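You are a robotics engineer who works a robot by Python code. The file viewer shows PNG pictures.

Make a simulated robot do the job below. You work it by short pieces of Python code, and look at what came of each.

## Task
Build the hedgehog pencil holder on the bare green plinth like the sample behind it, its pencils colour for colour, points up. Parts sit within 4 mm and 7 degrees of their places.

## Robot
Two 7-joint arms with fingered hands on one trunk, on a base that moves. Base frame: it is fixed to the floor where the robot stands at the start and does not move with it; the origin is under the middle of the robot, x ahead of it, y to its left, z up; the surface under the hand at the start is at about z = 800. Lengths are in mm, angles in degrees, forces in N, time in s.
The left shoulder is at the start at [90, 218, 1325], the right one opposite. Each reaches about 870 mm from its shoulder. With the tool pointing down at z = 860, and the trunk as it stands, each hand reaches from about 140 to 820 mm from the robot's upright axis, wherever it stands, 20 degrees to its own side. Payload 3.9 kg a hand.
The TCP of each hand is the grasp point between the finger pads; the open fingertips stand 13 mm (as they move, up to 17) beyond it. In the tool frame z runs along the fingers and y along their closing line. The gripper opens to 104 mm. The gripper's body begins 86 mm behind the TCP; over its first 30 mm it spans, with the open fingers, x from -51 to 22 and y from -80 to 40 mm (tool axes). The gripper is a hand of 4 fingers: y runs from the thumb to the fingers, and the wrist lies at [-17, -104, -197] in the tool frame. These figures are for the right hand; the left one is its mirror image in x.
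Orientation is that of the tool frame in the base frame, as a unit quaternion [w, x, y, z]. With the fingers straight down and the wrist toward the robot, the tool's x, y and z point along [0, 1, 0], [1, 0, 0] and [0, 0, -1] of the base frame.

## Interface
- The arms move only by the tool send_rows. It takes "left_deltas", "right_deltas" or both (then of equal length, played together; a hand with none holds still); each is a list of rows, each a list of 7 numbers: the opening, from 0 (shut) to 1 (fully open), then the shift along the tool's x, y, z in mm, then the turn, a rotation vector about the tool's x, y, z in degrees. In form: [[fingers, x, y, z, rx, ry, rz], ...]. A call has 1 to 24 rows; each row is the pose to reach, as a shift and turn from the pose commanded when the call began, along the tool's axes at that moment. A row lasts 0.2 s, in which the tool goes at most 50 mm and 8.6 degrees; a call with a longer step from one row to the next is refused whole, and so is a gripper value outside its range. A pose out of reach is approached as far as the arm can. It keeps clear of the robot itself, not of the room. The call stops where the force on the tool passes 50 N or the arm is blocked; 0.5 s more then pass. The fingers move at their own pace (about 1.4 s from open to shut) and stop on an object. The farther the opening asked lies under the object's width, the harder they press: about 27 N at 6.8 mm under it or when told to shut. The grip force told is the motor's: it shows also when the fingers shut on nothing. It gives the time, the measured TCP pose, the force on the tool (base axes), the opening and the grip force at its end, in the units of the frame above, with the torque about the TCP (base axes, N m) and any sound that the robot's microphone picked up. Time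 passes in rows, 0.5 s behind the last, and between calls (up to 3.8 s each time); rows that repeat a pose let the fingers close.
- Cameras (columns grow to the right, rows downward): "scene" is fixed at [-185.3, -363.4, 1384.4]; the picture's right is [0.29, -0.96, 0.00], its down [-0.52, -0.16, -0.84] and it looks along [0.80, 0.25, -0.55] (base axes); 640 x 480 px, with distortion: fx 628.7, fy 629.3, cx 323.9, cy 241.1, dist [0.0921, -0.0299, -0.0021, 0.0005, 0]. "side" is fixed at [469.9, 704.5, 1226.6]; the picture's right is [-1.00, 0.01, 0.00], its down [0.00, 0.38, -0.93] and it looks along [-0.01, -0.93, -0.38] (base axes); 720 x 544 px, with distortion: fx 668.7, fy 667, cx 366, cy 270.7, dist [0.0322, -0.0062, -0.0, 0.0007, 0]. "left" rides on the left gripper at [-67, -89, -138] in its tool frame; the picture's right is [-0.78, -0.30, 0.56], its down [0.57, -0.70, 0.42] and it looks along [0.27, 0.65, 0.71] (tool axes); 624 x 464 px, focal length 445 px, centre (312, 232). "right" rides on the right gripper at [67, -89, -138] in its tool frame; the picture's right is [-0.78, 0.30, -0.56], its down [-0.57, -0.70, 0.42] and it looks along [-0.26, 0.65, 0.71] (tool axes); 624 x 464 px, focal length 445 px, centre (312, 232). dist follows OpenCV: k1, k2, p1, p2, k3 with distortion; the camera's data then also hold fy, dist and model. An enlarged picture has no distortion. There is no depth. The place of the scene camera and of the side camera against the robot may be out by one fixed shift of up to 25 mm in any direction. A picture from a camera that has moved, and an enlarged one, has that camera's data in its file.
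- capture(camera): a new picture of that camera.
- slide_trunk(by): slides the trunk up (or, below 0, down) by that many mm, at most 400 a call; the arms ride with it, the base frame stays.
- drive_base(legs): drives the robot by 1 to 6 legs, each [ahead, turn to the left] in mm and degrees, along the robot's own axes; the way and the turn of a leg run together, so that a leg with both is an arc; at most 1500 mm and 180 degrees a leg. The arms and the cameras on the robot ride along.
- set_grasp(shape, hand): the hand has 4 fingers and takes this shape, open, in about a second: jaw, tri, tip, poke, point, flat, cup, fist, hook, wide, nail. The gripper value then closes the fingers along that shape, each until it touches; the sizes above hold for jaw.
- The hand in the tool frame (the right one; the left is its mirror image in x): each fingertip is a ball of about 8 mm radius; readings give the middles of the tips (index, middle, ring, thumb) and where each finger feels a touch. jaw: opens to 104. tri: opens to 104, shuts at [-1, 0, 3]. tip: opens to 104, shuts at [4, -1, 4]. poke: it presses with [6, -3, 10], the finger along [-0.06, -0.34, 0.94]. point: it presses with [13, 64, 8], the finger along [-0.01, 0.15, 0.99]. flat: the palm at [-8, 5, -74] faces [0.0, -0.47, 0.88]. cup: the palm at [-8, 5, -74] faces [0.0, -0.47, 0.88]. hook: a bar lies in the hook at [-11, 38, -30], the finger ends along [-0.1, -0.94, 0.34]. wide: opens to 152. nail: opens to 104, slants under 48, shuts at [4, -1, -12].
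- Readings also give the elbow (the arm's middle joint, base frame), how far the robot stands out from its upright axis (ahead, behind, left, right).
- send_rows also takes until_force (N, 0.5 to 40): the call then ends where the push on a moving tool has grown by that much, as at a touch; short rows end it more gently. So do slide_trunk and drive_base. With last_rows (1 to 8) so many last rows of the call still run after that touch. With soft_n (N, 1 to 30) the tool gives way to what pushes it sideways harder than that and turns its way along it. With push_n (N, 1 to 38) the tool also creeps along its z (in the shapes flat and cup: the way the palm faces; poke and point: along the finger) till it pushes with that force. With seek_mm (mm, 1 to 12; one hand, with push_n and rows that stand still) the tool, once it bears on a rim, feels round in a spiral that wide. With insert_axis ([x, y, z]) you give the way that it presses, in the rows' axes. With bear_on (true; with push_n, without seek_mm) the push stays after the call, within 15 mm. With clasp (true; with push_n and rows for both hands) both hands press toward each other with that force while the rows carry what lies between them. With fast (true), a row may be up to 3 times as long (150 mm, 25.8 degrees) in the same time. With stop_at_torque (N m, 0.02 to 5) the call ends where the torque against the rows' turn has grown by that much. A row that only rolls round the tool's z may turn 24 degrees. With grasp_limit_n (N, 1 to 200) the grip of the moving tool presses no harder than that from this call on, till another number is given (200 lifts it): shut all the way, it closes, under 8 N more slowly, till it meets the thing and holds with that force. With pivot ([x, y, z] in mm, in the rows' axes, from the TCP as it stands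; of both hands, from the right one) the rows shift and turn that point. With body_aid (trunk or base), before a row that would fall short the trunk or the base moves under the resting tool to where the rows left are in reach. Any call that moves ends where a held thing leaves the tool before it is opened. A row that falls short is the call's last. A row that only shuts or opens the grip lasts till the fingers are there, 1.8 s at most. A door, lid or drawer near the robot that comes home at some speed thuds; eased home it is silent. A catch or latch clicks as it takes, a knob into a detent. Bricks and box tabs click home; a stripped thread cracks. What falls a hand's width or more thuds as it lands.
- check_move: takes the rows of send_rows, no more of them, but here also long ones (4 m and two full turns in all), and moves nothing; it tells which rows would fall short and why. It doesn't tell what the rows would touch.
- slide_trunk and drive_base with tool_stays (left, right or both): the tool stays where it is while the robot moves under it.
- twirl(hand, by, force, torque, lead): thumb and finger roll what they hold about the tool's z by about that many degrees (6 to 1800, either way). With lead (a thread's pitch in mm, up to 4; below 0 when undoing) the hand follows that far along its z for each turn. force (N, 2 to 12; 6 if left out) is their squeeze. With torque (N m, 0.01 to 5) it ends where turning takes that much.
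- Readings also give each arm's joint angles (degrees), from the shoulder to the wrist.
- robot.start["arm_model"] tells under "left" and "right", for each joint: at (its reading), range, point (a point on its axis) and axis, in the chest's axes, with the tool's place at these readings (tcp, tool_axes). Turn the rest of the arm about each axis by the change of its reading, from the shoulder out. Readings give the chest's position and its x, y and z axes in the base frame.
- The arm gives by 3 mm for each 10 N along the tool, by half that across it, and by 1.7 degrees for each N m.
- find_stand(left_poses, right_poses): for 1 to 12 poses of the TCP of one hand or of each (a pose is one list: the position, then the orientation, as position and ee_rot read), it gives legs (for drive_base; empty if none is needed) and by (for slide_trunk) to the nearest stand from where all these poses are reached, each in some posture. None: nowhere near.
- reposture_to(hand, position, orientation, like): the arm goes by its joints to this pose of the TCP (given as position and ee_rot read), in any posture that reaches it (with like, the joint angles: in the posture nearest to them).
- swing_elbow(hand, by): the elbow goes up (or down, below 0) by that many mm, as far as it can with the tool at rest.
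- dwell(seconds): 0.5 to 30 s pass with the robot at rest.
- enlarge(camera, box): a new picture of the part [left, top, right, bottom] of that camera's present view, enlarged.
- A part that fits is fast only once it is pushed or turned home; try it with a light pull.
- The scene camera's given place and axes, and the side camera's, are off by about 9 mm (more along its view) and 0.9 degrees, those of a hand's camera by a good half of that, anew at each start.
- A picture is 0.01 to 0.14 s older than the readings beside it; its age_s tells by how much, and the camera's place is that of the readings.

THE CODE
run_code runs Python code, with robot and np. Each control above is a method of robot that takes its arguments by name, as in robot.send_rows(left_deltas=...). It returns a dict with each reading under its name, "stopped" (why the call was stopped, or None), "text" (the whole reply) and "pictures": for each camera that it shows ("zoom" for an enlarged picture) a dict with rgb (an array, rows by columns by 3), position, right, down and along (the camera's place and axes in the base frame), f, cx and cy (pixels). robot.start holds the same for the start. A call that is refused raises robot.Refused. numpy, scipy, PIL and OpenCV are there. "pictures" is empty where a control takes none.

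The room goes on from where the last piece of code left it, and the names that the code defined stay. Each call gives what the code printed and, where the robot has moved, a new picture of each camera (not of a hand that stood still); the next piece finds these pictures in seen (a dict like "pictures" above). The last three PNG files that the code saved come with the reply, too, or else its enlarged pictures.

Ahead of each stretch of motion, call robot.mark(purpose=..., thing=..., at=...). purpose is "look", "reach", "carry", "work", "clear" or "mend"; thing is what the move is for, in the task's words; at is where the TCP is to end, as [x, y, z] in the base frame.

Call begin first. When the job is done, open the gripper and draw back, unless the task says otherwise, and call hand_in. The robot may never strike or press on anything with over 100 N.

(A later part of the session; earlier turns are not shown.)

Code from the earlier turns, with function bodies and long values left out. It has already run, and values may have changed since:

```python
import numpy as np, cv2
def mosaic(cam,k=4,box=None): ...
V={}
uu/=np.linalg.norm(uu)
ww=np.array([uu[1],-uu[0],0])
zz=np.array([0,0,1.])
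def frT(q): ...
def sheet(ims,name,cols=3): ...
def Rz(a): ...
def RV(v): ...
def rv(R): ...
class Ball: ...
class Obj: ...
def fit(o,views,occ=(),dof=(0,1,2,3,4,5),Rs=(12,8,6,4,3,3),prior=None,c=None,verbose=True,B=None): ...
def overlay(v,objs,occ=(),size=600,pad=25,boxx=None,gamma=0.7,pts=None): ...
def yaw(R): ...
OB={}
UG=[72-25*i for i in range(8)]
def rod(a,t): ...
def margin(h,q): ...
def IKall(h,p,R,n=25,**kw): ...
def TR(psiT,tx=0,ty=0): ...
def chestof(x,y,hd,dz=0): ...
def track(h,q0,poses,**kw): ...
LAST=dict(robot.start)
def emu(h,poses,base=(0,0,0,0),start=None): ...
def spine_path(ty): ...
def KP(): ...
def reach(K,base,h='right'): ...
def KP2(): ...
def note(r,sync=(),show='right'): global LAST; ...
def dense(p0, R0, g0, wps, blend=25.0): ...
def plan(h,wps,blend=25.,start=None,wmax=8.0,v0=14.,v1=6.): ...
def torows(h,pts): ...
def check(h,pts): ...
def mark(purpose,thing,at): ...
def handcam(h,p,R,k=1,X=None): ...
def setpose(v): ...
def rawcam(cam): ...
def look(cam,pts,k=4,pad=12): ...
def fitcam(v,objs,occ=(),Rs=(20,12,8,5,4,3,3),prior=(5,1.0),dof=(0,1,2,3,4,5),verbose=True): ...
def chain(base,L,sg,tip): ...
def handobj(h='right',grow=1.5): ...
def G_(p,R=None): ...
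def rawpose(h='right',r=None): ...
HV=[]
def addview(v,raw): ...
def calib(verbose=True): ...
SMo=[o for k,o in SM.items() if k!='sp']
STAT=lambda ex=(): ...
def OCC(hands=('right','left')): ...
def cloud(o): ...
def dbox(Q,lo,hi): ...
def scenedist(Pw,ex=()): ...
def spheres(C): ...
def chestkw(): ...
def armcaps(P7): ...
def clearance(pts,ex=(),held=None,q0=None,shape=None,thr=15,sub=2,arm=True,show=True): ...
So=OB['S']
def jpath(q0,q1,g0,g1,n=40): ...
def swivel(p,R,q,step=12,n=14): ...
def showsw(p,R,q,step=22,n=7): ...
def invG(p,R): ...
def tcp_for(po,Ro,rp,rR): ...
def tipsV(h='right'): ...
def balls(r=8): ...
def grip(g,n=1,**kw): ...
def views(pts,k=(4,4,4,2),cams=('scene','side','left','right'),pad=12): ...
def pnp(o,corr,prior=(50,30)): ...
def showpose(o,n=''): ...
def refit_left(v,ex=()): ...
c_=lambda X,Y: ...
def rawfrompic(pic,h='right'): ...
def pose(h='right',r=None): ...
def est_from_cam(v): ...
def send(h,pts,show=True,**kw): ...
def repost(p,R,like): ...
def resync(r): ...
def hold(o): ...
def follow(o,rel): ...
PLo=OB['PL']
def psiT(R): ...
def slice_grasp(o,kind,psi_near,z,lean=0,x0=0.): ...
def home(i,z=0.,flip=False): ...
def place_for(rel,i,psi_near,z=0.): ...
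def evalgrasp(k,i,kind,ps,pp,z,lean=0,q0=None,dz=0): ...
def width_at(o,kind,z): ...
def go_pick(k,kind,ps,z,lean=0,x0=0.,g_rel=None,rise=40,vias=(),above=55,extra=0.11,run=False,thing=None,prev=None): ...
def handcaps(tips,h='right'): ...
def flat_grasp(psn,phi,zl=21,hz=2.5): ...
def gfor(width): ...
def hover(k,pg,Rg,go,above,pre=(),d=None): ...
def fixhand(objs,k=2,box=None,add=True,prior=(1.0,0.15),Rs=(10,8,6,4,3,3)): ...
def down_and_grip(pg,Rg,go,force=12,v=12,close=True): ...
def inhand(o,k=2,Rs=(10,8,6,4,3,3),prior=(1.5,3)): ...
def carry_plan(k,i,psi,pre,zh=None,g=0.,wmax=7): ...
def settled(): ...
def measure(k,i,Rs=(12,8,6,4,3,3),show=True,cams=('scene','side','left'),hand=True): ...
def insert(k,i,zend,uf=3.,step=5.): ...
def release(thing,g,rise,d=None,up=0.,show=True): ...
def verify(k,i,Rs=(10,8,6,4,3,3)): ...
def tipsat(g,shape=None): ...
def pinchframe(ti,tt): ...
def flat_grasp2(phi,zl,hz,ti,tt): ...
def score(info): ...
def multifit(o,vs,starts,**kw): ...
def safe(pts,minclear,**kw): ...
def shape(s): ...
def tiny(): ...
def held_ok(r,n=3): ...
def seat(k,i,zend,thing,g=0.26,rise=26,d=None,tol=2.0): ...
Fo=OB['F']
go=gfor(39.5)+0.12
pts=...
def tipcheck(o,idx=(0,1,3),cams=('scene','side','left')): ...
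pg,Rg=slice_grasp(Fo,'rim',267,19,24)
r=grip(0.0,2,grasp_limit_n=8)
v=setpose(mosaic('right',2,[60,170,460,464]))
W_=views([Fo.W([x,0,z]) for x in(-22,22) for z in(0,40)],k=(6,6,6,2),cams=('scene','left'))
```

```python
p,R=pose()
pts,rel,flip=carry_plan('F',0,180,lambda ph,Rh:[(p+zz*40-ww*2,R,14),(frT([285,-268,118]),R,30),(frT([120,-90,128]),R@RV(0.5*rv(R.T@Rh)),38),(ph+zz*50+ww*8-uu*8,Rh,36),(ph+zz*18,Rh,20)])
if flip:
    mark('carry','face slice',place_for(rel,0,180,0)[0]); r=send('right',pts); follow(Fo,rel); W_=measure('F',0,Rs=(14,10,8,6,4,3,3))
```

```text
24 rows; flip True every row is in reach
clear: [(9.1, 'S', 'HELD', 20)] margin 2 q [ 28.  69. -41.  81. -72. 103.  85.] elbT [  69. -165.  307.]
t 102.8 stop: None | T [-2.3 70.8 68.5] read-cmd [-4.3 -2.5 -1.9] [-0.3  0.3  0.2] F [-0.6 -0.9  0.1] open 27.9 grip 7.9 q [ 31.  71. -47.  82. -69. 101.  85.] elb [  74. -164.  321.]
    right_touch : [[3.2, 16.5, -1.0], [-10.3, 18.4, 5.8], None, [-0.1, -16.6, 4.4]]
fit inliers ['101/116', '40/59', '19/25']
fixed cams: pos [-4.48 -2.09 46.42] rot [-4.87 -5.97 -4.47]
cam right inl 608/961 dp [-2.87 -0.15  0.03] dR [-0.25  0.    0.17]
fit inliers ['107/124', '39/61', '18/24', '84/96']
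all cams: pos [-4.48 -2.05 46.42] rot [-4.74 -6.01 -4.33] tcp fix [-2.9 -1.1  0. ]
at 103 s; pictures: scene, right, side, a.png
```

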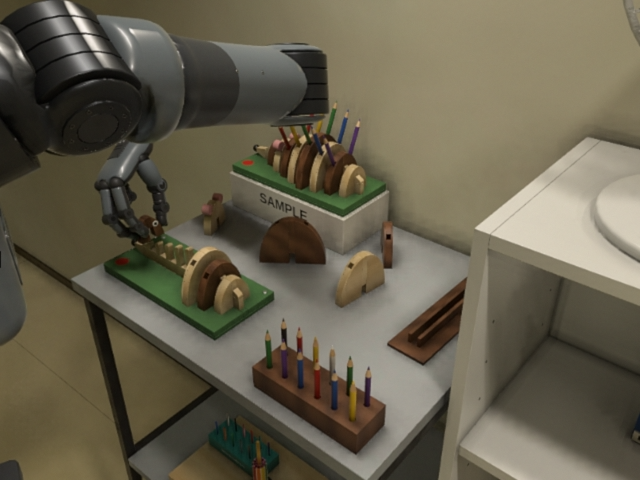

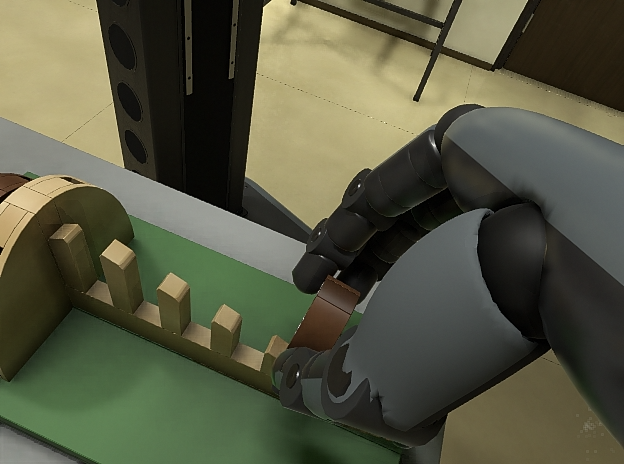

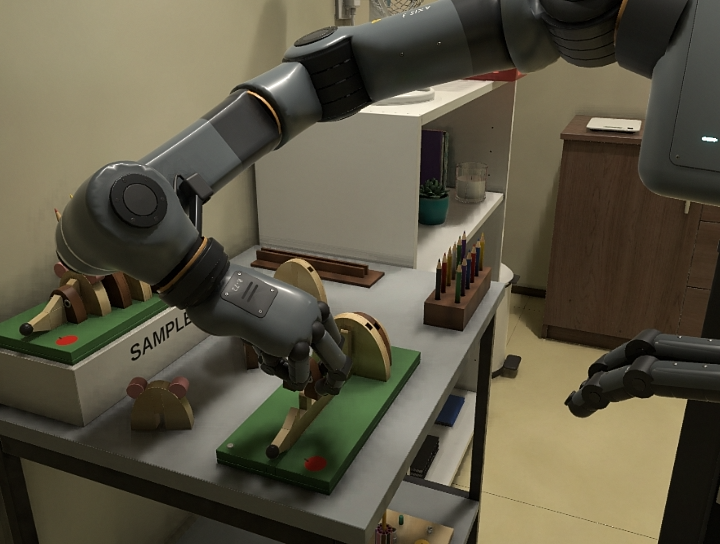

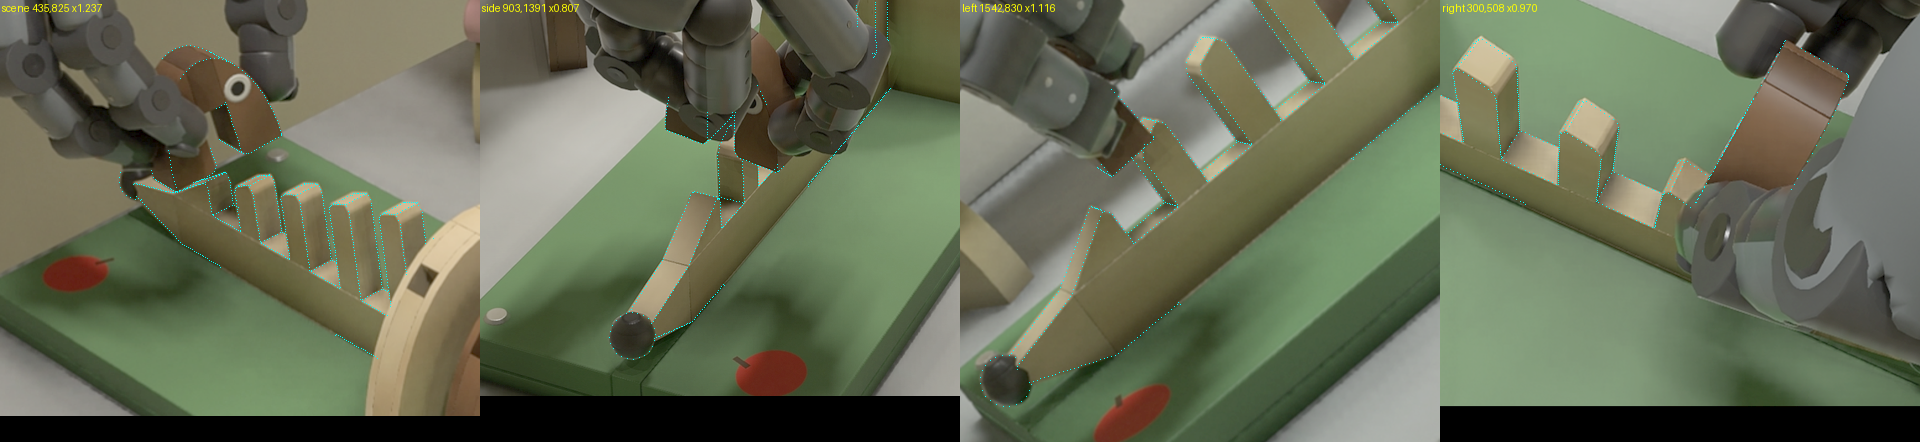

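```python
def square(k,i,z):
    o=OB[k]; rel=hold(o); flip=(o.R[:,0]@ww)<0
    R=PLo.R@(Rz(yaw(PLo.R.T@So.R))@(Rz(180) if flip else np.eye(3))); p=So.W([0,UG[i],22])+zz*(z-22.3); ph,Rh=tcp_for(p,R,*rel)
    pts=plan('right',[(ph,Rh,0.,14)],v0=8); clearance([tcp_for(p-zz*z,R,*rel)+(0.45,)],ex=(k,),thr=12)
    if safe(pts,0): r=send('right',pts); follow(o,rel); return r
r=square('F',0,43); W_=measure('F',0,Rs=(8,6,4,3,3))
```

```text
clear: [(8.0, 'PL', 't2', 0)] margin 16 q [ 29.  67. -48.  75. -70.  99.  72.] elbT [  64. -159.  297.]
4 rows; every row is in reach
t 103.8 stop: None | T [ 1.1 70.2 64.6] read-cmd [ 2.  -0.1 -0.2] [ 0.1 -0.1  0.1] F [ 0.4 -0.5 -1. ] open 29.3 grip 8.4 q [ 30.  71. -46.  80. -67. 102.  75.] elb [  73. -167.  318.]
    right_touch : [[3.6, 16.4, -0.5], [-10.8, 17.6, 5.4], None, [-1.7, -18.1, 4.3]]
fit inliers ['98/111', '49/87', '58/61']
fixed cams: pos [ 0.51  1.18 42.61] rot [-0.2   0.38  1.14]
cam right inl 629/1017 dp [ 0.01  0.62 -0.05] dR [-0.15 -0.12 -0.04]
fit inliers ['98/112', '52/86', '54/57', '67/97']
all cams: pos [ 0.54  1.16 42.6 ] rot [-0.16  0.32  1.29] tcp fix [ 0.3  0.3 -0.3]
at 104 s; pictures: scene, right, side, a.png
```

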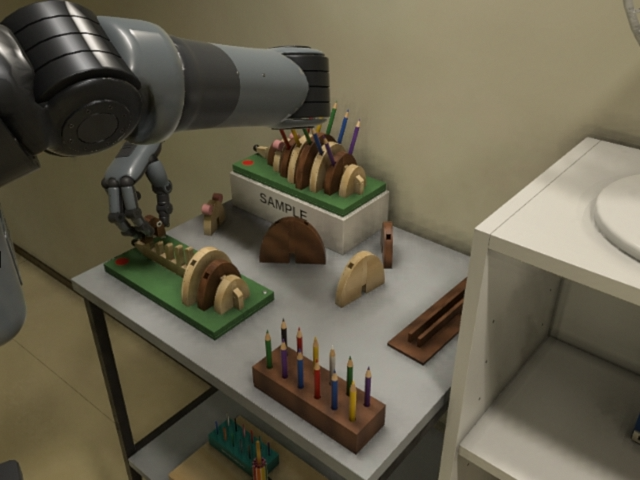

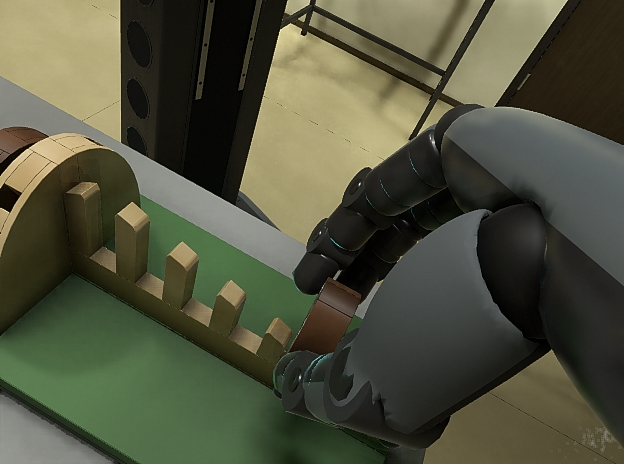

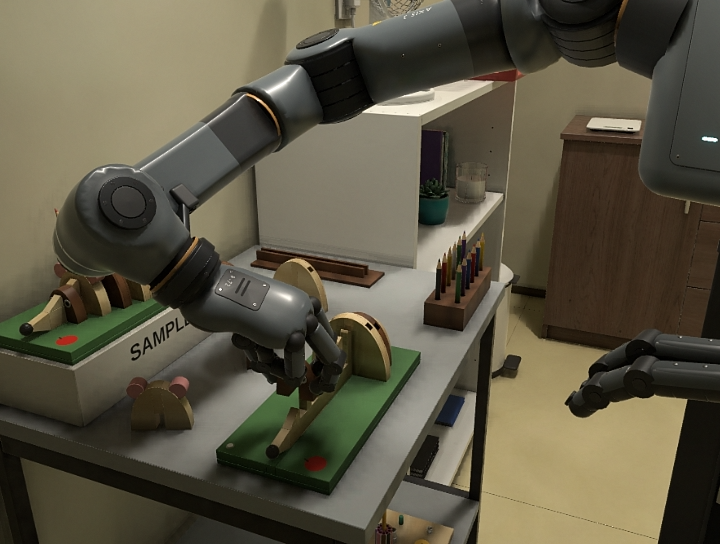

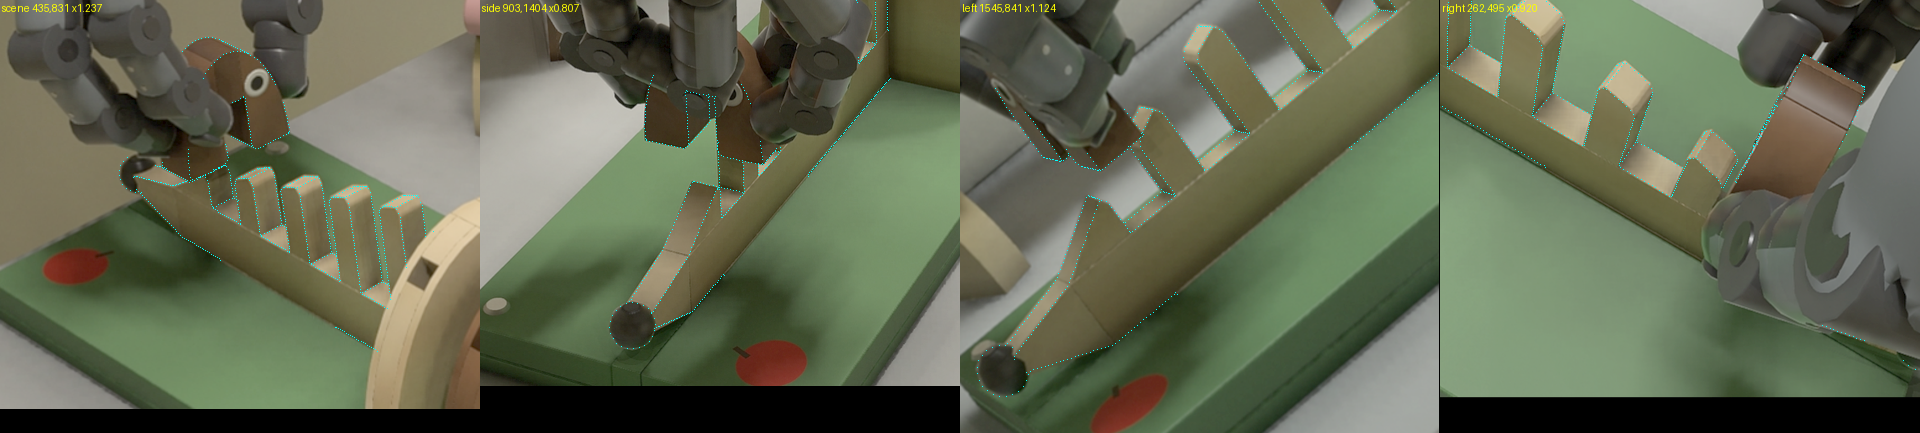

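```python
W_=seat('F',0,0.3,'face slice',g=0.5,rise=42)
```

```text
t 106.4 stop: None | T [ 0.3 69.3 21.7] read-cmd [ 1.5 -0.3 -0.2] [0.3 0.  0.2] F [0.7 0.1 1.7] open 29.4 grip 8.3 q [ 29.  68. -48.  76. -70.  98.  73.] elb [  68. -162.  298.]
    right_touch : [None, [-12.0, 18.6, 5.4], None, [-1.4, -17.3, 4.1]]
   slice z [ 0.4 71.9 -0. ]
fit inliers ['45/65', '25/40', '17/25']
fixed cams: pos [ 0.27  0.38 -0.16] rot [ 0.28 -0.58 -0.78]
t 108.6 stop: None | T [ 0.4 69.2 63.8] read-cmd [ 0.6 -1.   0.4] [ 0.4 -0.1  0.2] F [ 0.5 -0.1 -0.1] open 50.8 grip 0.0 q [ 29.  72. -46.  81. -67. 100.  77.] elb [  73. -174.  317.]
fit inliers ['75/105', '101/122', '83/95']
fixed cams: pos [ 0.11  0.31 -0.17] rot [ 0.03  0.05 -1.35]
at 109 s; pictures: scene, right, side, a.png
```

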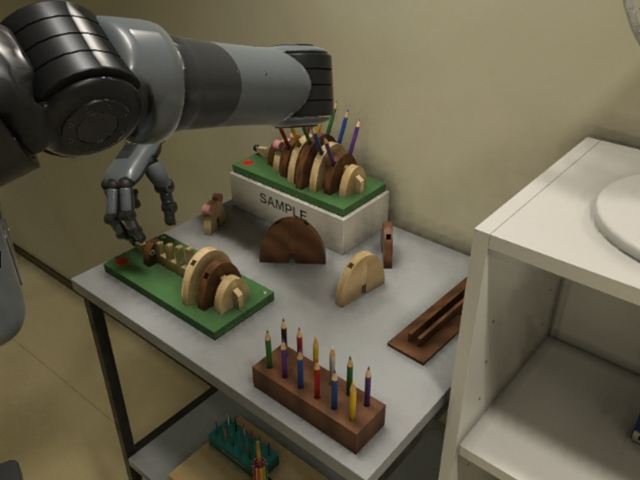

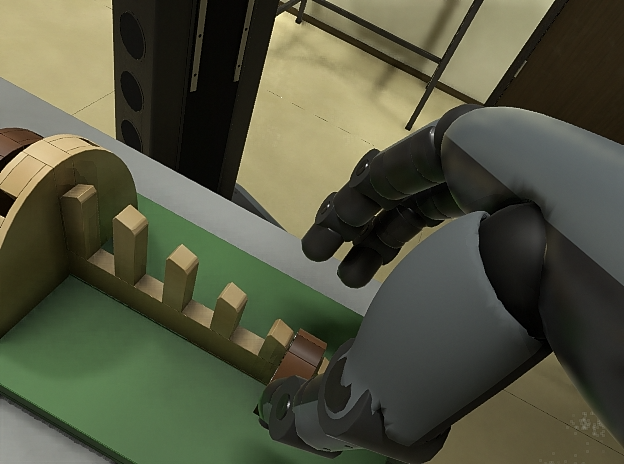

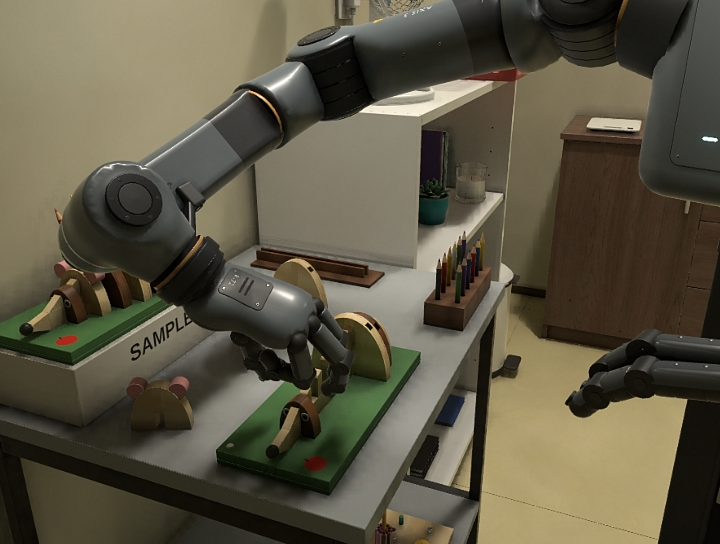

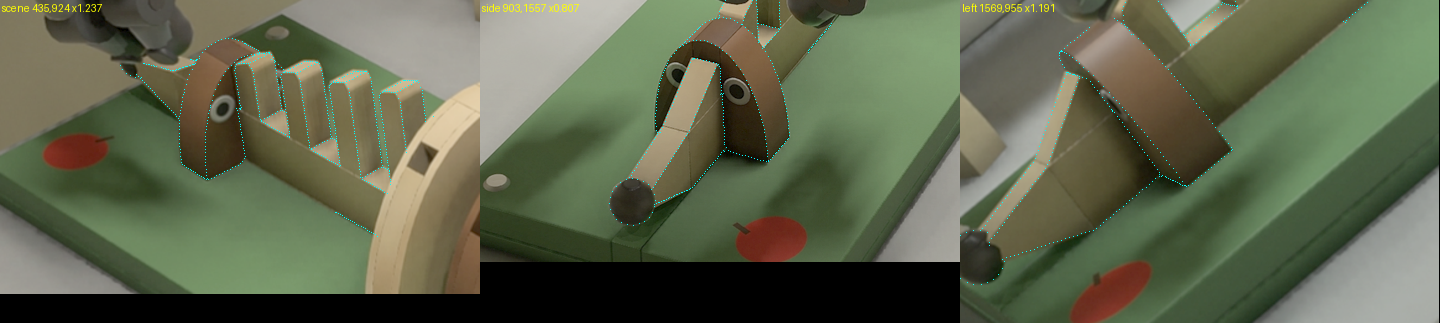

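```python
Eo=OB['E']; evalgrasp('E',1,'rim',204,180,19,0)
pg,Rg=slice_grasp(Eo,'rim',204,19,0); go=gfor(62)+0.1; print(go); p,R=pose()
pts=hover('E',pg,Rg,go,58,pre=[(frT([35,80,88]),R@RV(0.3*rv(R.T@Rg)),go,30),(frT([135,99,90]),Rg,go,24)])
```

```text
E rim 204 -> 180 flip False
clear: [(9.8, 'table', 'm2', 0), (13.9, 'SM_s1', 'cam', 0)] margin 18 q [ 46.  67. -70.  46. -64.  97.  26.] elbT [  69. -113.  331.]
clear: [(10.6, 'PL', 't2', 0), (11.3, 'F', 'r1', 0), (13.0, 'S', 'r1', 0)] margin 46 q [ 31.  93. -69.  98. -47.  64.  57.] elbT [  78. -225.  404.]
0.6727300380228137
8 rows; every row is in reach
clear: [(1.1, 'E', 't1', 8), (9.8, 'table', 'm2', 8), (13.9, 'SM_s1', 'cam', 8)] margin 7 q [ 38.  63. -49.  45. -79. 103.  28.] elbT [  62. -119.  304.]
at 109 s; pictures: scene, side
```

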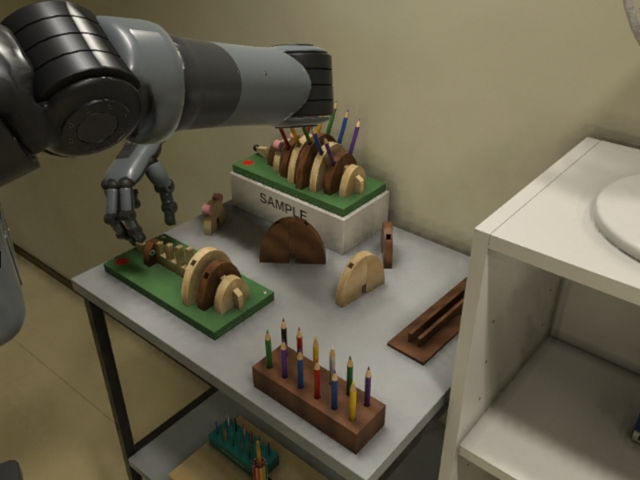

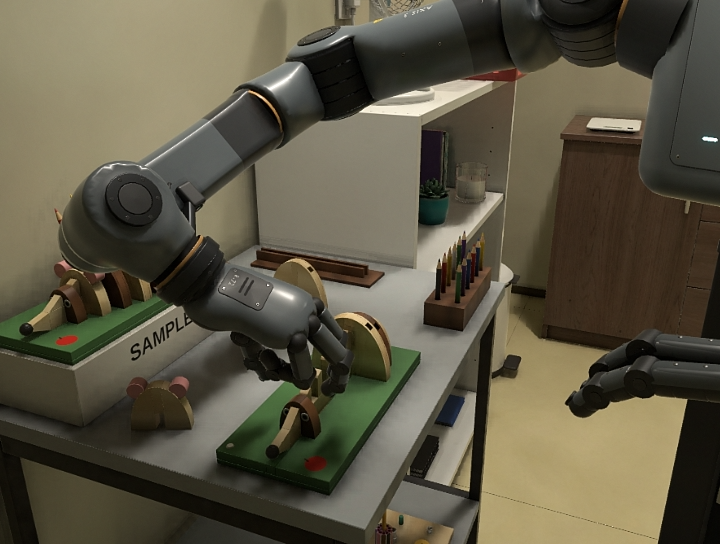

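```python
pg,Rg=slice_grasp(Eo,'face',294,46.5,0); go=0.36
rel=(Rg.T@(Eo.p-pg),Rg.T@Eo.R); ph,Rh,f=place_for(rel,1,270,54)
pts=hover('E',pg,Rg,go,34,pre=[(frT([40,80,92]),R@RV(0.25*rv(R.T@Rg)),go,30),(frT([135,98,92]),Rg,go,26)])
print(check('right',pts[1::2]+[(pg,Rg,0.),(pg+zz*70,Rg,0.),(ph+zz*10,Rh,0.),(ph-zz*44,Rh,0.)]))
for k_,ps,z_,ln,i_ in[('D2',309,56,10,2),('L1',262,66,0,3),('G',216,76,10,4)]: evalgrasp(k_,i_,'face',ps,270,z_,ln,dz=8)
```

```text
25 rows; every row is in reach
clear: [(8.9, 'E', 't2', 25)] margin 0 q [  57.   75.  -76.   78. -105.   99.  -29.] elbT [  78. -117.  381.]
every row is in reach
D2 face 309 -> 270 flip False
clear: [(3.7, 'SM_np_', 'cam', 0), (16.7, 'SM_nb', 'cam', 0)] margin 26 q [  18.  121.  -72.  101. -111.   48.  -41.] elbT [  34. -280.  518.]
clear: [(1.5, 'S', 'm2', 0), (24.8, 'L2', 'm1', 0)] margin 7 q [ 42.  81. -62. 111. -97. 108.  21.] elbT [  82. -169.  375.]
L1 face 262 -> 270 flip False
clear: [] margin 26 q [ 22. 121. -76. 103. -80.  71. -24.] elbT [  31. -283.  520.]
clear: [(5.0, 'S', 'i2', 0), (8.5, 'L2', 'm1', 0)] margin 12 q [ 39.  90. -61. 112. -88. 103.  11.] elbT [  81. -201.  404.]
G face 216 -> 270 flip False
clear: [(13.8, 'SM_nb', 'cam', 0), (16.2, 'SM_ng', 'brk', 0), (16.8, 'SM_ny', 'wrist', 0)] margin 21 q [ 33.  99. -69.  82. -68.  94.  22.] elbT [  73. -237.  432.]
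clear: [(3.3, 'L2', 'm2', 0), (15.4, 'S', 'm2', 0), (23.7, 'D1', 'm2', 0)] margin 11 q [ 37.  93. -59. 121. -94. 104.  21.] elbT [  80. -212.  413.]
at 109 s; pictures: scene, side
```

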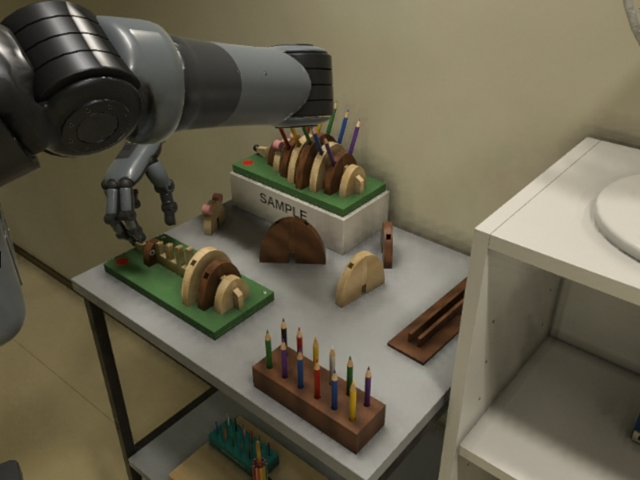

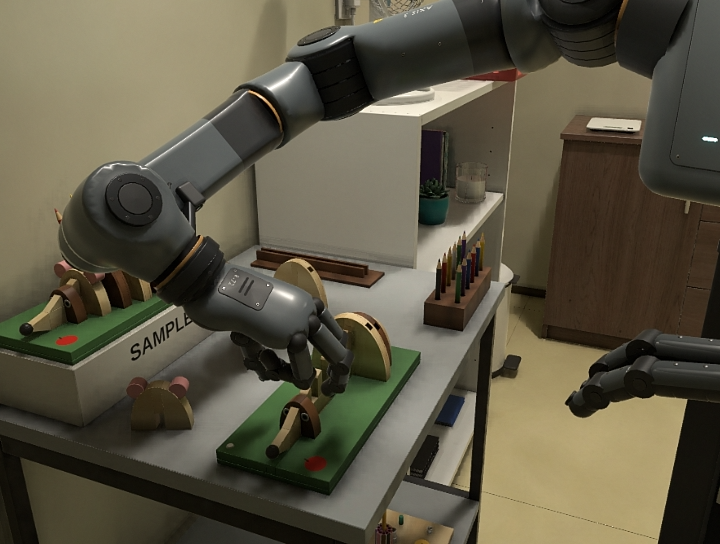

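```python
def pick_face(k,ps,z,pre,thing,lean=0,x0=0.,fixobjs=(),above=34):
    o=OB[k]; pg,Rg=slice_grasp(o,'face',ps,z,lean,x0); go=0.36
    pts=hover(k,pg,Rg,go,above,pre=pre(pg,Rg,go))
    if not check('right',pts).startswith('every'): return None
    mark('reach',thing,pg); r=send('right',pts)
    if r['stopped']: return None
    v=fixhand([o]+[OB[x] if isinstance(x,str) else x for x in fixobjs],prior=(1.0,0.1))
    p0=o.p.copy(); W=views([o.W([x,0,z_]) for x in(-o.a,o.a) for z_ in(0,o.b)],cams=('scene','side')); inf=fit(o,[v]+list(W.values()),OCC(),dof=(0,1,2,5),Rs=(4,3,3))
    if np.linalg.norm(o.p-p0)>1.5 or score(inf)<150: print('part moved?'); return None
    pg,Rg=slice_grasp(o,'face',ps,z,lean,x0); r=down_and_grip(pg,Rg,go)
    if not held_ok(r): print('grip not ok'); return None
    v=inhand(o); showpose(o); print('tips in slice',o.L(pose()[0]+np.array(r['right_fingertips'])[[0,1,3]]@pose()[1].T).round(1).tolist())
    overlay(v,[o],OCC(),400,gamma=0.6,pad=40).save('a.png'); return r
r=pick_face('E',294,46.5,lambda pg,Rg,go:[(frT([45,80,90]),TR(205,0,0),go,38),(frT([135,98,88]),Rg,go,38)],'ear slice',fixobjs=['G','SPL']+SMo)
```

```text
19 rows; every row is in reach
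clear: [(8.9, 'E', 't2', 19)] margin 0 q [  47.   73.  -61.   78. -113.  104.  -31.] elbT [  76. -129.  355.]
t 112.9 stop: None | T [148.2 101.5  68.4] read-cmd [ 1.2 -0.6  1.7] [ 0.2  0.1 -0.1] F [0.6 0.2 0.8] open 37.6 grip 0.1 q [  55.   77.  -70.   81. -106.  103.  -30.] elb [  81. -131.  393.]
cam right inl 877/1077 dp [2.11 1.03 1.44] dR [ 0.17  0.25 -0.08]
   tcp fix [1.38 1.48 1.23]
fit inliers ['154/203', '232/270', '229/286']
t 114.7 stop: None | T [147.7 101.6  33.7] read-cmd [-1.  -1.2 -2.6] [ 0.2  0.1 -0. ] F [-0.7  0.   0.2] open 37.6 grip 0.0 q [  53.   74.  -72.   78. -108.  100.  -29.] elb [  79. -121.  374.]
t 116.4 stop: None | T [147.7 101.6  33.7] read-cmd [-1.1 -1.  -2.2] [ 0.3  0.1 -0. ] F [0.  0.2 0.2] open 11.4 grip 12.0 q [  53.   74.  -72.   78. -108.  100.  -29.] elb [  79. -121.  374.]
    right_touch : [[8.7, 6.8, 3.3], [-11.1, 3.7, 3.7], None, [0.1, -8.4, 3.3]]
   tips [[7.5, 11.4, 3.8], [-11.1, 9.9, 4.0], [-30.8, -7.0, -55.5], [0.3, -14.3, 1.6]]
fit inliers ['155/190']
 T [146.49 103.11 -15.28] rot [ 0.11  0.15 19.33]
tips in slice [[8.9, -12.6, 45.2], [-9.7, -12.5, 45.0], [-0.2, 12.5, 47.4]]
at 116 s; pictures: scene, right, side, a.png
```

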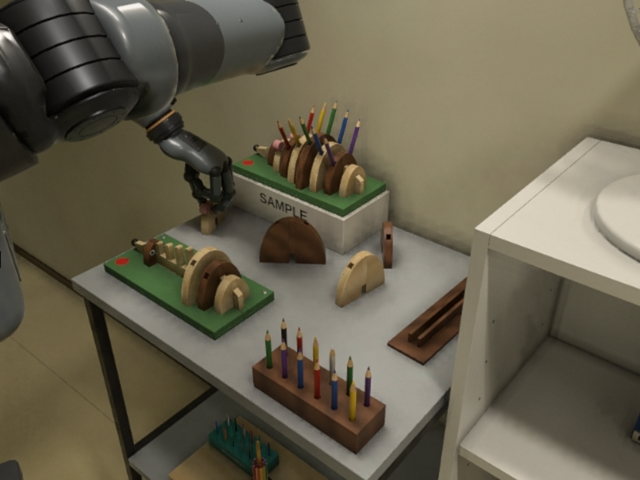

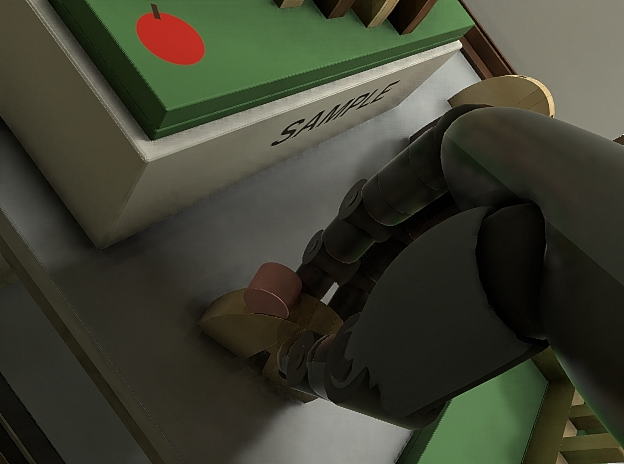

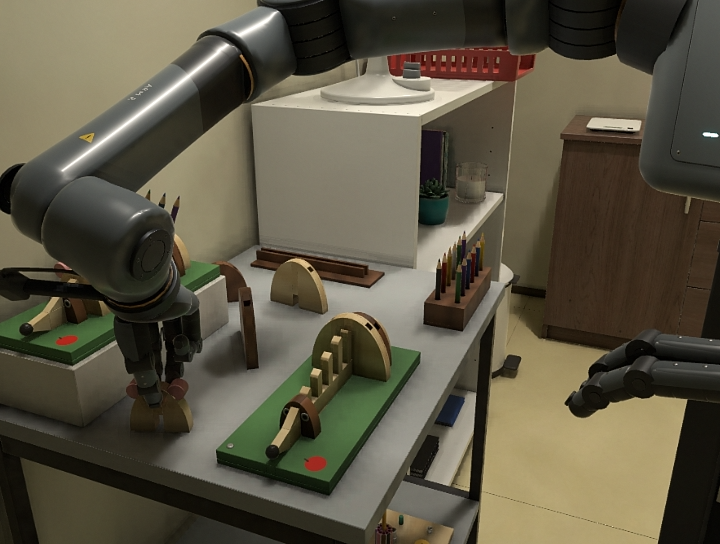

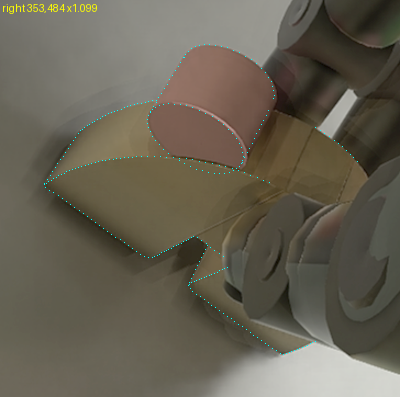

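```python
def carry_to(k,i,pre,thing,psi=270):
    pts,rel,flip=carry_plan(k,i,psi,pre)
    if not check('right',pts).startswith('every'): return None
    mark('carry',thing,place_for(rel,i,psi,8)[0]); r=send('right',pts); follow(OB[k],rel)
    if r['stopped']: return None
    return measure(k,i)
p,R=pose()
W_=carry_to('E',1,lambda ph,Rh:[(p+zz*35,R,18),(frT([120,92,112]),R,30),(ph+zz*16+ww*10,Rh,28)],'ear slice')
```

```text
10 rows; flip False every row is in reach
clear: [(8.9, 'S', 'HELD', 6), (20.3, 'F', 'HELD', 6)] margin 5 q [ 51.  84. -67. 107. -88. 108.   9.] elbT [  84. -160.  405.]
t 118.9 stop: None | T [  1.1  44.2 102.9] read-cmd [ 0.2 -3.1 -1.7] [-0.1 -0.2  0.4] F [-0.3 -0.4 -0.4] open 8.9 grip 12.1 q [ 50.  84. -66. 108. -88. 108.   9.] elb [  86. -162.  404.]
    right_touch : [[9.4, 7.1, 4.1], [-10.8, 3.7, 4.2], None, [-0.5, -9.1, 2.3]]
fit inliers ['157/210', '205/246', '168/222']
fixed cams: pos [ 0.76 -1.49 53.77] rot [ 0.94 -1.74 -2.35]
cam right inl 876/1175 dp [-2.06 -0.79  0.76] dR [ 0.11 -0.31  0.07]
fit inliers ['156/207', '195/249', '155/221', '146/196']
all cams: pos [ 0.73 -1.43 53.8 ] rot [ 1.18 -1.78 -2.48] tcp fix [-1.2 -0.6  0.3]
at 119 s; pictures: scene, right, side, a.png
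```

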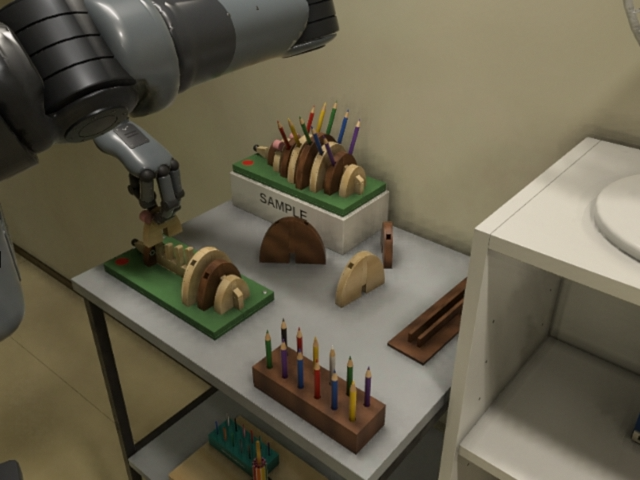

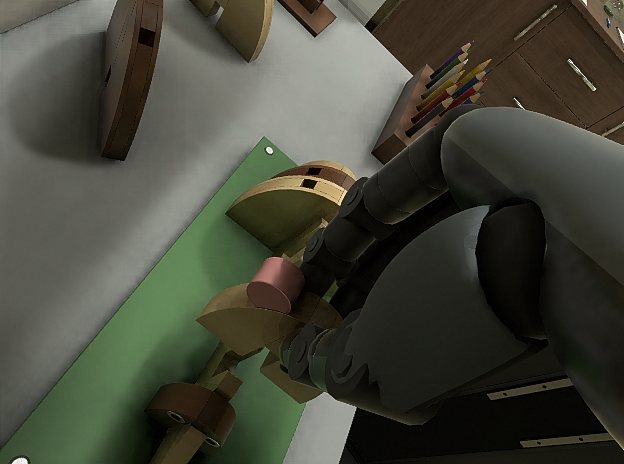

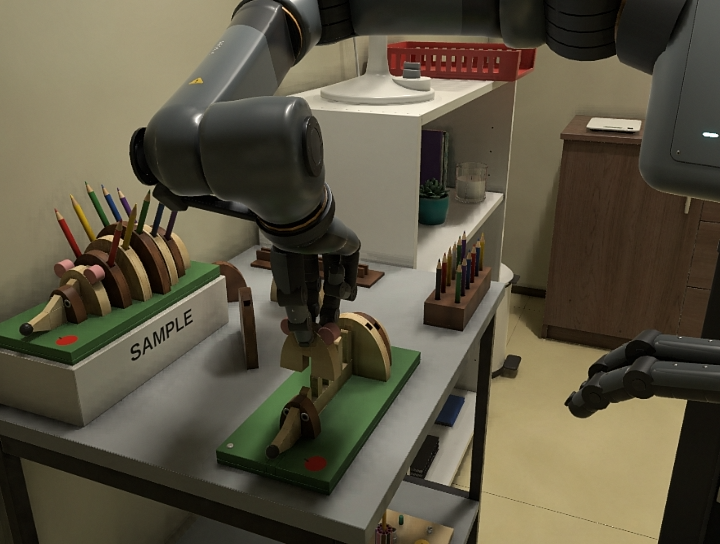

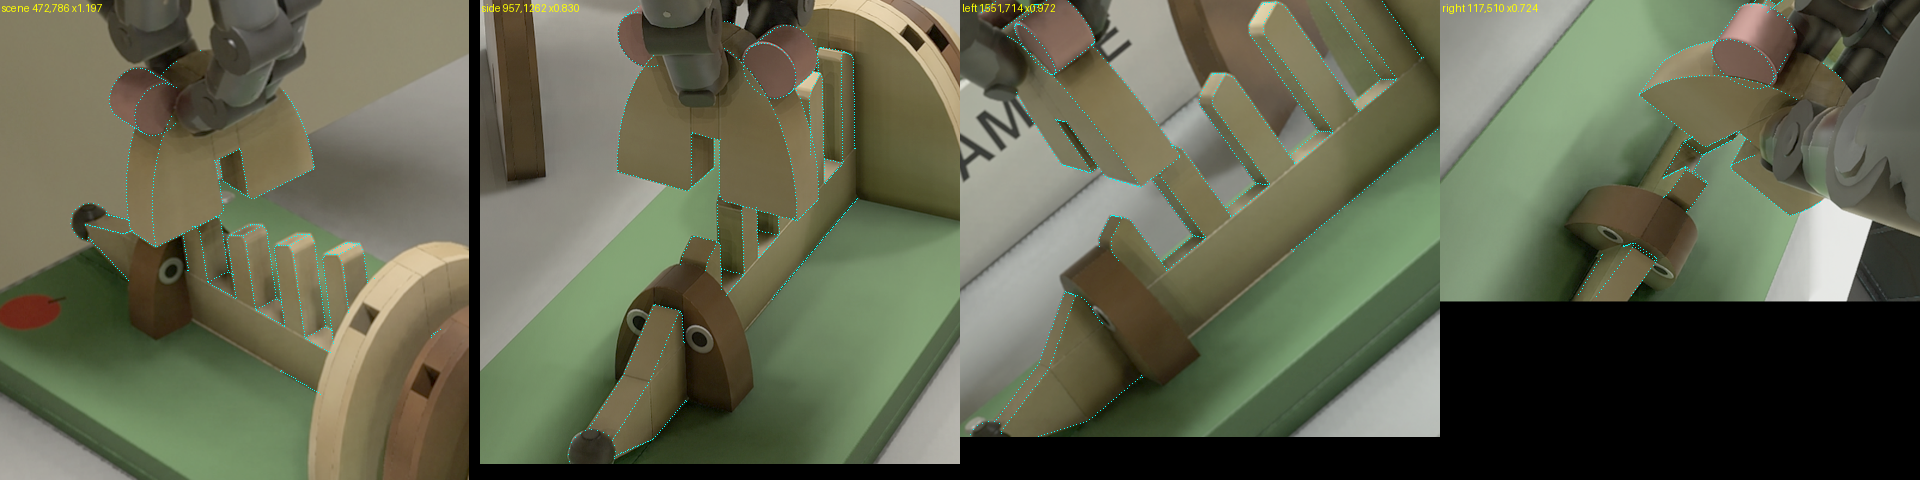

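```python
def refit_spine(W):
    fit(So,[v for k,v in W.items()],OCC(),Rs=(4,3,3),prior=(0.5,0.5),verbose=False); print('spine',PLo.L(So.p).round(2),rv(PLo.R.T@So.R).round(2))
refit_spine(W_)
W_=seat('E',1,10.5,'ear slice')
```

```text
spine [-0.27 -0.37  0.38] [0.09 0.11 0.09]
t 121.8 stop: None | T [-0.1 46.2 59.5] read-cmd [ 1.4 -0.2 -0.3] [ 0.   0.3 -0. ] F [ 0.1 -0.2 -0.7] open 8.9 grip 12.3 q [ 48.  79. -69. 103. -92. 105.   6.] elb [  81. -148.  377.]
    right_touch : [[9.3, 6.9, 3.7], [-10.9, 3.6, 4.5], None, [0.2, -9.0, 3.3]]
   slice z [ 0.1 47.  10.2]
fit inliers ['109/163', '155/190', '130/173']
fixed cams: pos [ 0.28  0.49 10.4 ] rot [-0.24  0.04  0.07]
t 123.7 stop: None | T [-0.  46.1 85.5] read-cmd [ 0.4 -1.3 -0.4] [ 0.1  0.3 -0. ] F [-0.1 -0.1 -1. ] open 26.3 grip 0.2 q [ 49.  81. -67. 105. -90. 108.   6.] elb [  81. -156.  391.]
fit inliers ['134/223', '171/217', '107/221']
fixed cams: pos [0.38 0.24 0.11] rot [-0.09 -0.08  0.07]
at 124 s; pictures: scene, right, side, a.png
```

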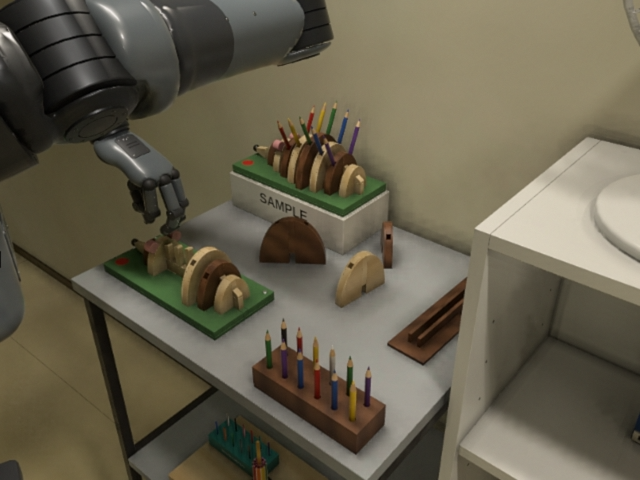

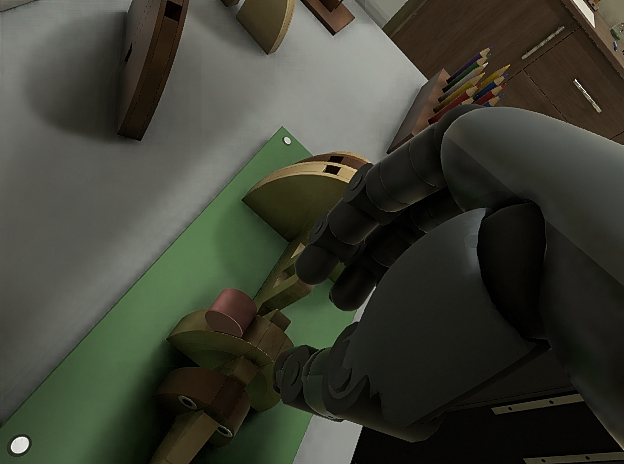

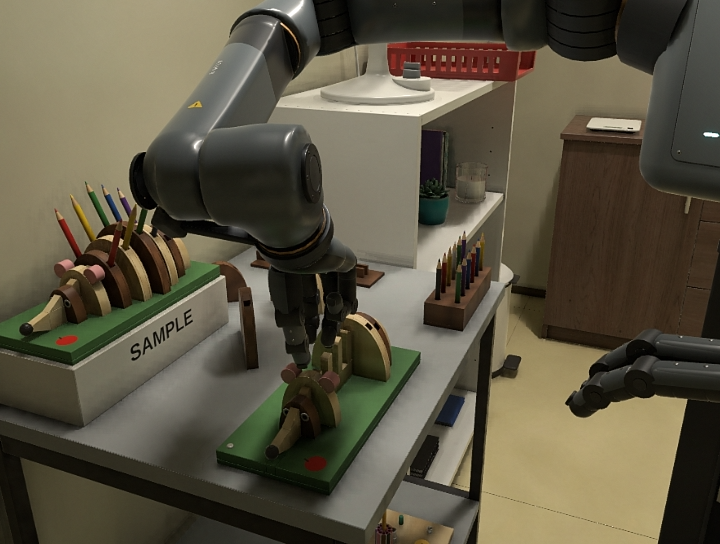

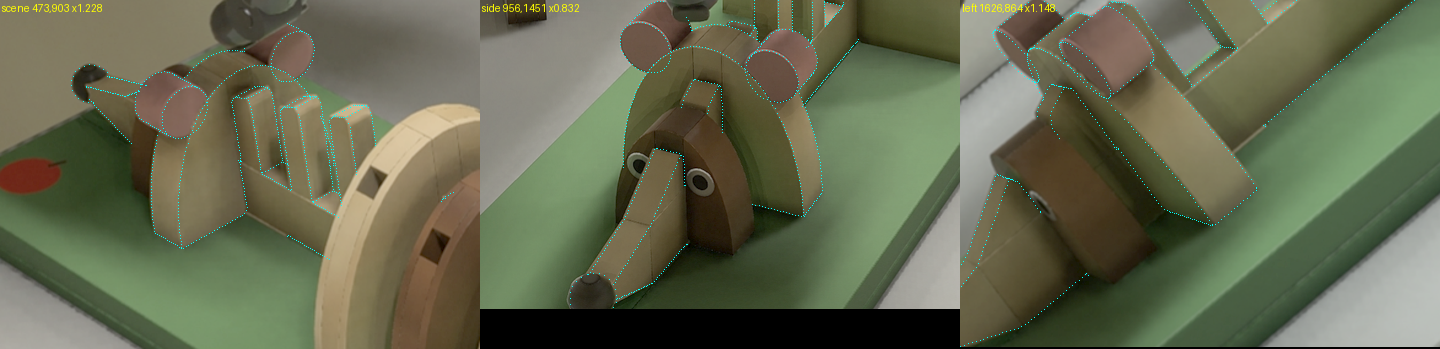

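```python
o=OB['D2']
def mind(p,R,g,ex):
    Pn,r_,nm=spheres(handcaps(tipsat(g))); D=scenedist(Pn@R.T+p,ex); k=min(D,key=lambda k:(D[k]-r_).min()); return round((D[k]-r_).min(),1),k,nm[(D[k]-r_).argmin()]
for ln in(-15,-8,0,8):
    print(ln,[(dy,)+mind(pg_,Rz(dy)@Rg_,0.36,('D2',)) for dy in(0,-6,-12) for pg_,Rg_ in [slice_grasp(o,'face',309,56,ln)]])
o=OB['G']
for ln in(0,6,12,18):
    print(ln,[(dy,)+mind(pg_,Rz(dy)@Rg_,0.36,('G',)) for dy in(-6,0,6) for pg_,Rg_ in [slice_grasp(o,'face',216,76,ln)]])
```

```text
-15 [(0, np.float64(1.2), 'SM_np_', 'wrist'), (-6, np.float64(-5.0), 'SM_fb', 'cam'), (-12, np.float64(-15.9), 'SM_fb', 'cam')]
-8 [(0, np.float64(11.5), 'SM_nb', 'cam'), (-6, np.float64(9.8), 'SM_np_', 'wrist'), (-12, np.float64(3.3), 'SM_fb', 'cam')]
0 [(0, np.float64(6.5), 'SM_np_', 'cam'), (-6, np.float64(16.2), 'SM_np_', 'cam'), (-12, np.float64(18.7), 'SM_np_', 'wrist')]
8 [(0, np.float64(2.0), 'SM_np_', 'cam'), (-6, np.float64(8.2), 'SM_np_', 'cam'), (-12, np.float64(16.4), 'SM_np_', 'cam')]
0 [(-6, np.float64(-2.7), 'SM_ng', 'wrist'), (0, np.float64(1.6), 'SM_ng', 'wrist'), (6, np.float64(7.5), 'SM_ng', 'wrist')]
6 [(-6, np.float64(4.3), 'SM_ng', 'wrist'), (0, np.float64(11.6), 'SM_ng', 'wrist'), (6, np.float64(13.4), 'SM_nb', 'cam')]
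12 [(-6, np.float64(11.4), 'SM_ny', 'wrist'), (0, np.float64(12.7), 'SM_nb', 'cam'), (6, np.float64(9.6), 'SM_ng', 'cam')]
18 [(-6, np.float64(13.3), 'SM_nb', 'cam'), (0, np.float64(7.9), 'SM_ng', 'cam'), (6, np.float64(3.8), 'SM_ng', 'cam')]
at 124 s; pictures: none, as the robot has not moved
```

```python
_sg=slice_grasp; DY=[0.]
def slice_grasp(o,kind,psi_near,z,lean=0,x0=0.):
    p,R=_sg(o,kind,psi_near,z,lean,x0); c=p+R@[-1.0,0,3.0]; R=Rz(DY[0])@R; return c-R@[-1.0,0,3.0],R
DY[0]=-8
r=pick_face('D2',309,56,lambda pg,Rg,go:[(frT([40,20,118]),TR(272),go,36),(frT([190,-170,135]),TR(292),go,38),(pg+zz*78,Rg,go,26)],'dark slice for the red pencils',fixobjs=['F','L1','SPL'][1:]+SMo)
DY[0]=0
```

```text
15 rows; every row is in reach
clear: [(8.4, 'D2', 't2', 15), (19.7, 'SM_np_', 'cam', 15), (20.0, 'BX', 't1', 15), (20.5, 'SM_nb', 'cam', 15), (21.9, 'SPL', 't1', 15)] margin 7 q [  33.  114.  -82.   92. -101.   62.  -53.] elbT [  48. -276.  496.]
t 127.1 stop: None | T [ 269.9 -189.5   76.5] read-cmd [ 0.8 -0.9 -1.7] [ 0.   0.5 -0.2] F [0.4 0.1 0.2] open 36.7 grip 0.1 q [ 34. 120. -81.  94. -98.  64. -57.] elb [  38. -288.  512.]
cam right inl 316/434 dp [ 2.01  1.33 -1.5 ] dR [-0.06  0.52 -0.09]
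   tcp fix [ 0.61  1.21 -1.28]
fit inliers ['144/168', '171/218', '73/94']
t 128.8 stop: None | T [ 269.6 -189.3   43.1] read-cmd [-0.3 -1.8 -0.1] [ 0.3 -0.4  0.1] F [ 0.3 -0.1 -0.6] open 36.7 grip 0.0 q [  32.  115.  -82.   93. -101.   62.  -53.] elb [  47. -281.  495.]
t 130.5 stop: None | T [ 269.6 -189.3   43.1] read-cmd [-0.2 -1.4 -0.1] [ 0.2 -0.4  0.1] F [0.1 0.  0. ] open 10.3 grip 12.3 q [  32.  115.  -82.   93. -101.   62.  -53.] elb [  47. -281.  495.]
    right_touch : [[8.3, 7.4, 3.3], [-11.2, 7.4, 5.1], None, [0.1, -6.5, 3.3]]
   tips [[7.6, 14.1, 3.7], [-10.7, 14.2, 4.5], [-30.7, -6.8, -56.5], [0.2, -11.8, 3.3]]
fit inliers ['52/159']
 T [ 269.89 -189.92  -17.06] rot [ 2.54 -5.53 37.72]
tips in slice [[11.9, -13.6, 55.7], [-6.2, -11.6, 56.8], [7.6, 13.0, 56.3]]
at 130 s; pictures: scene, right, side, a.png
```

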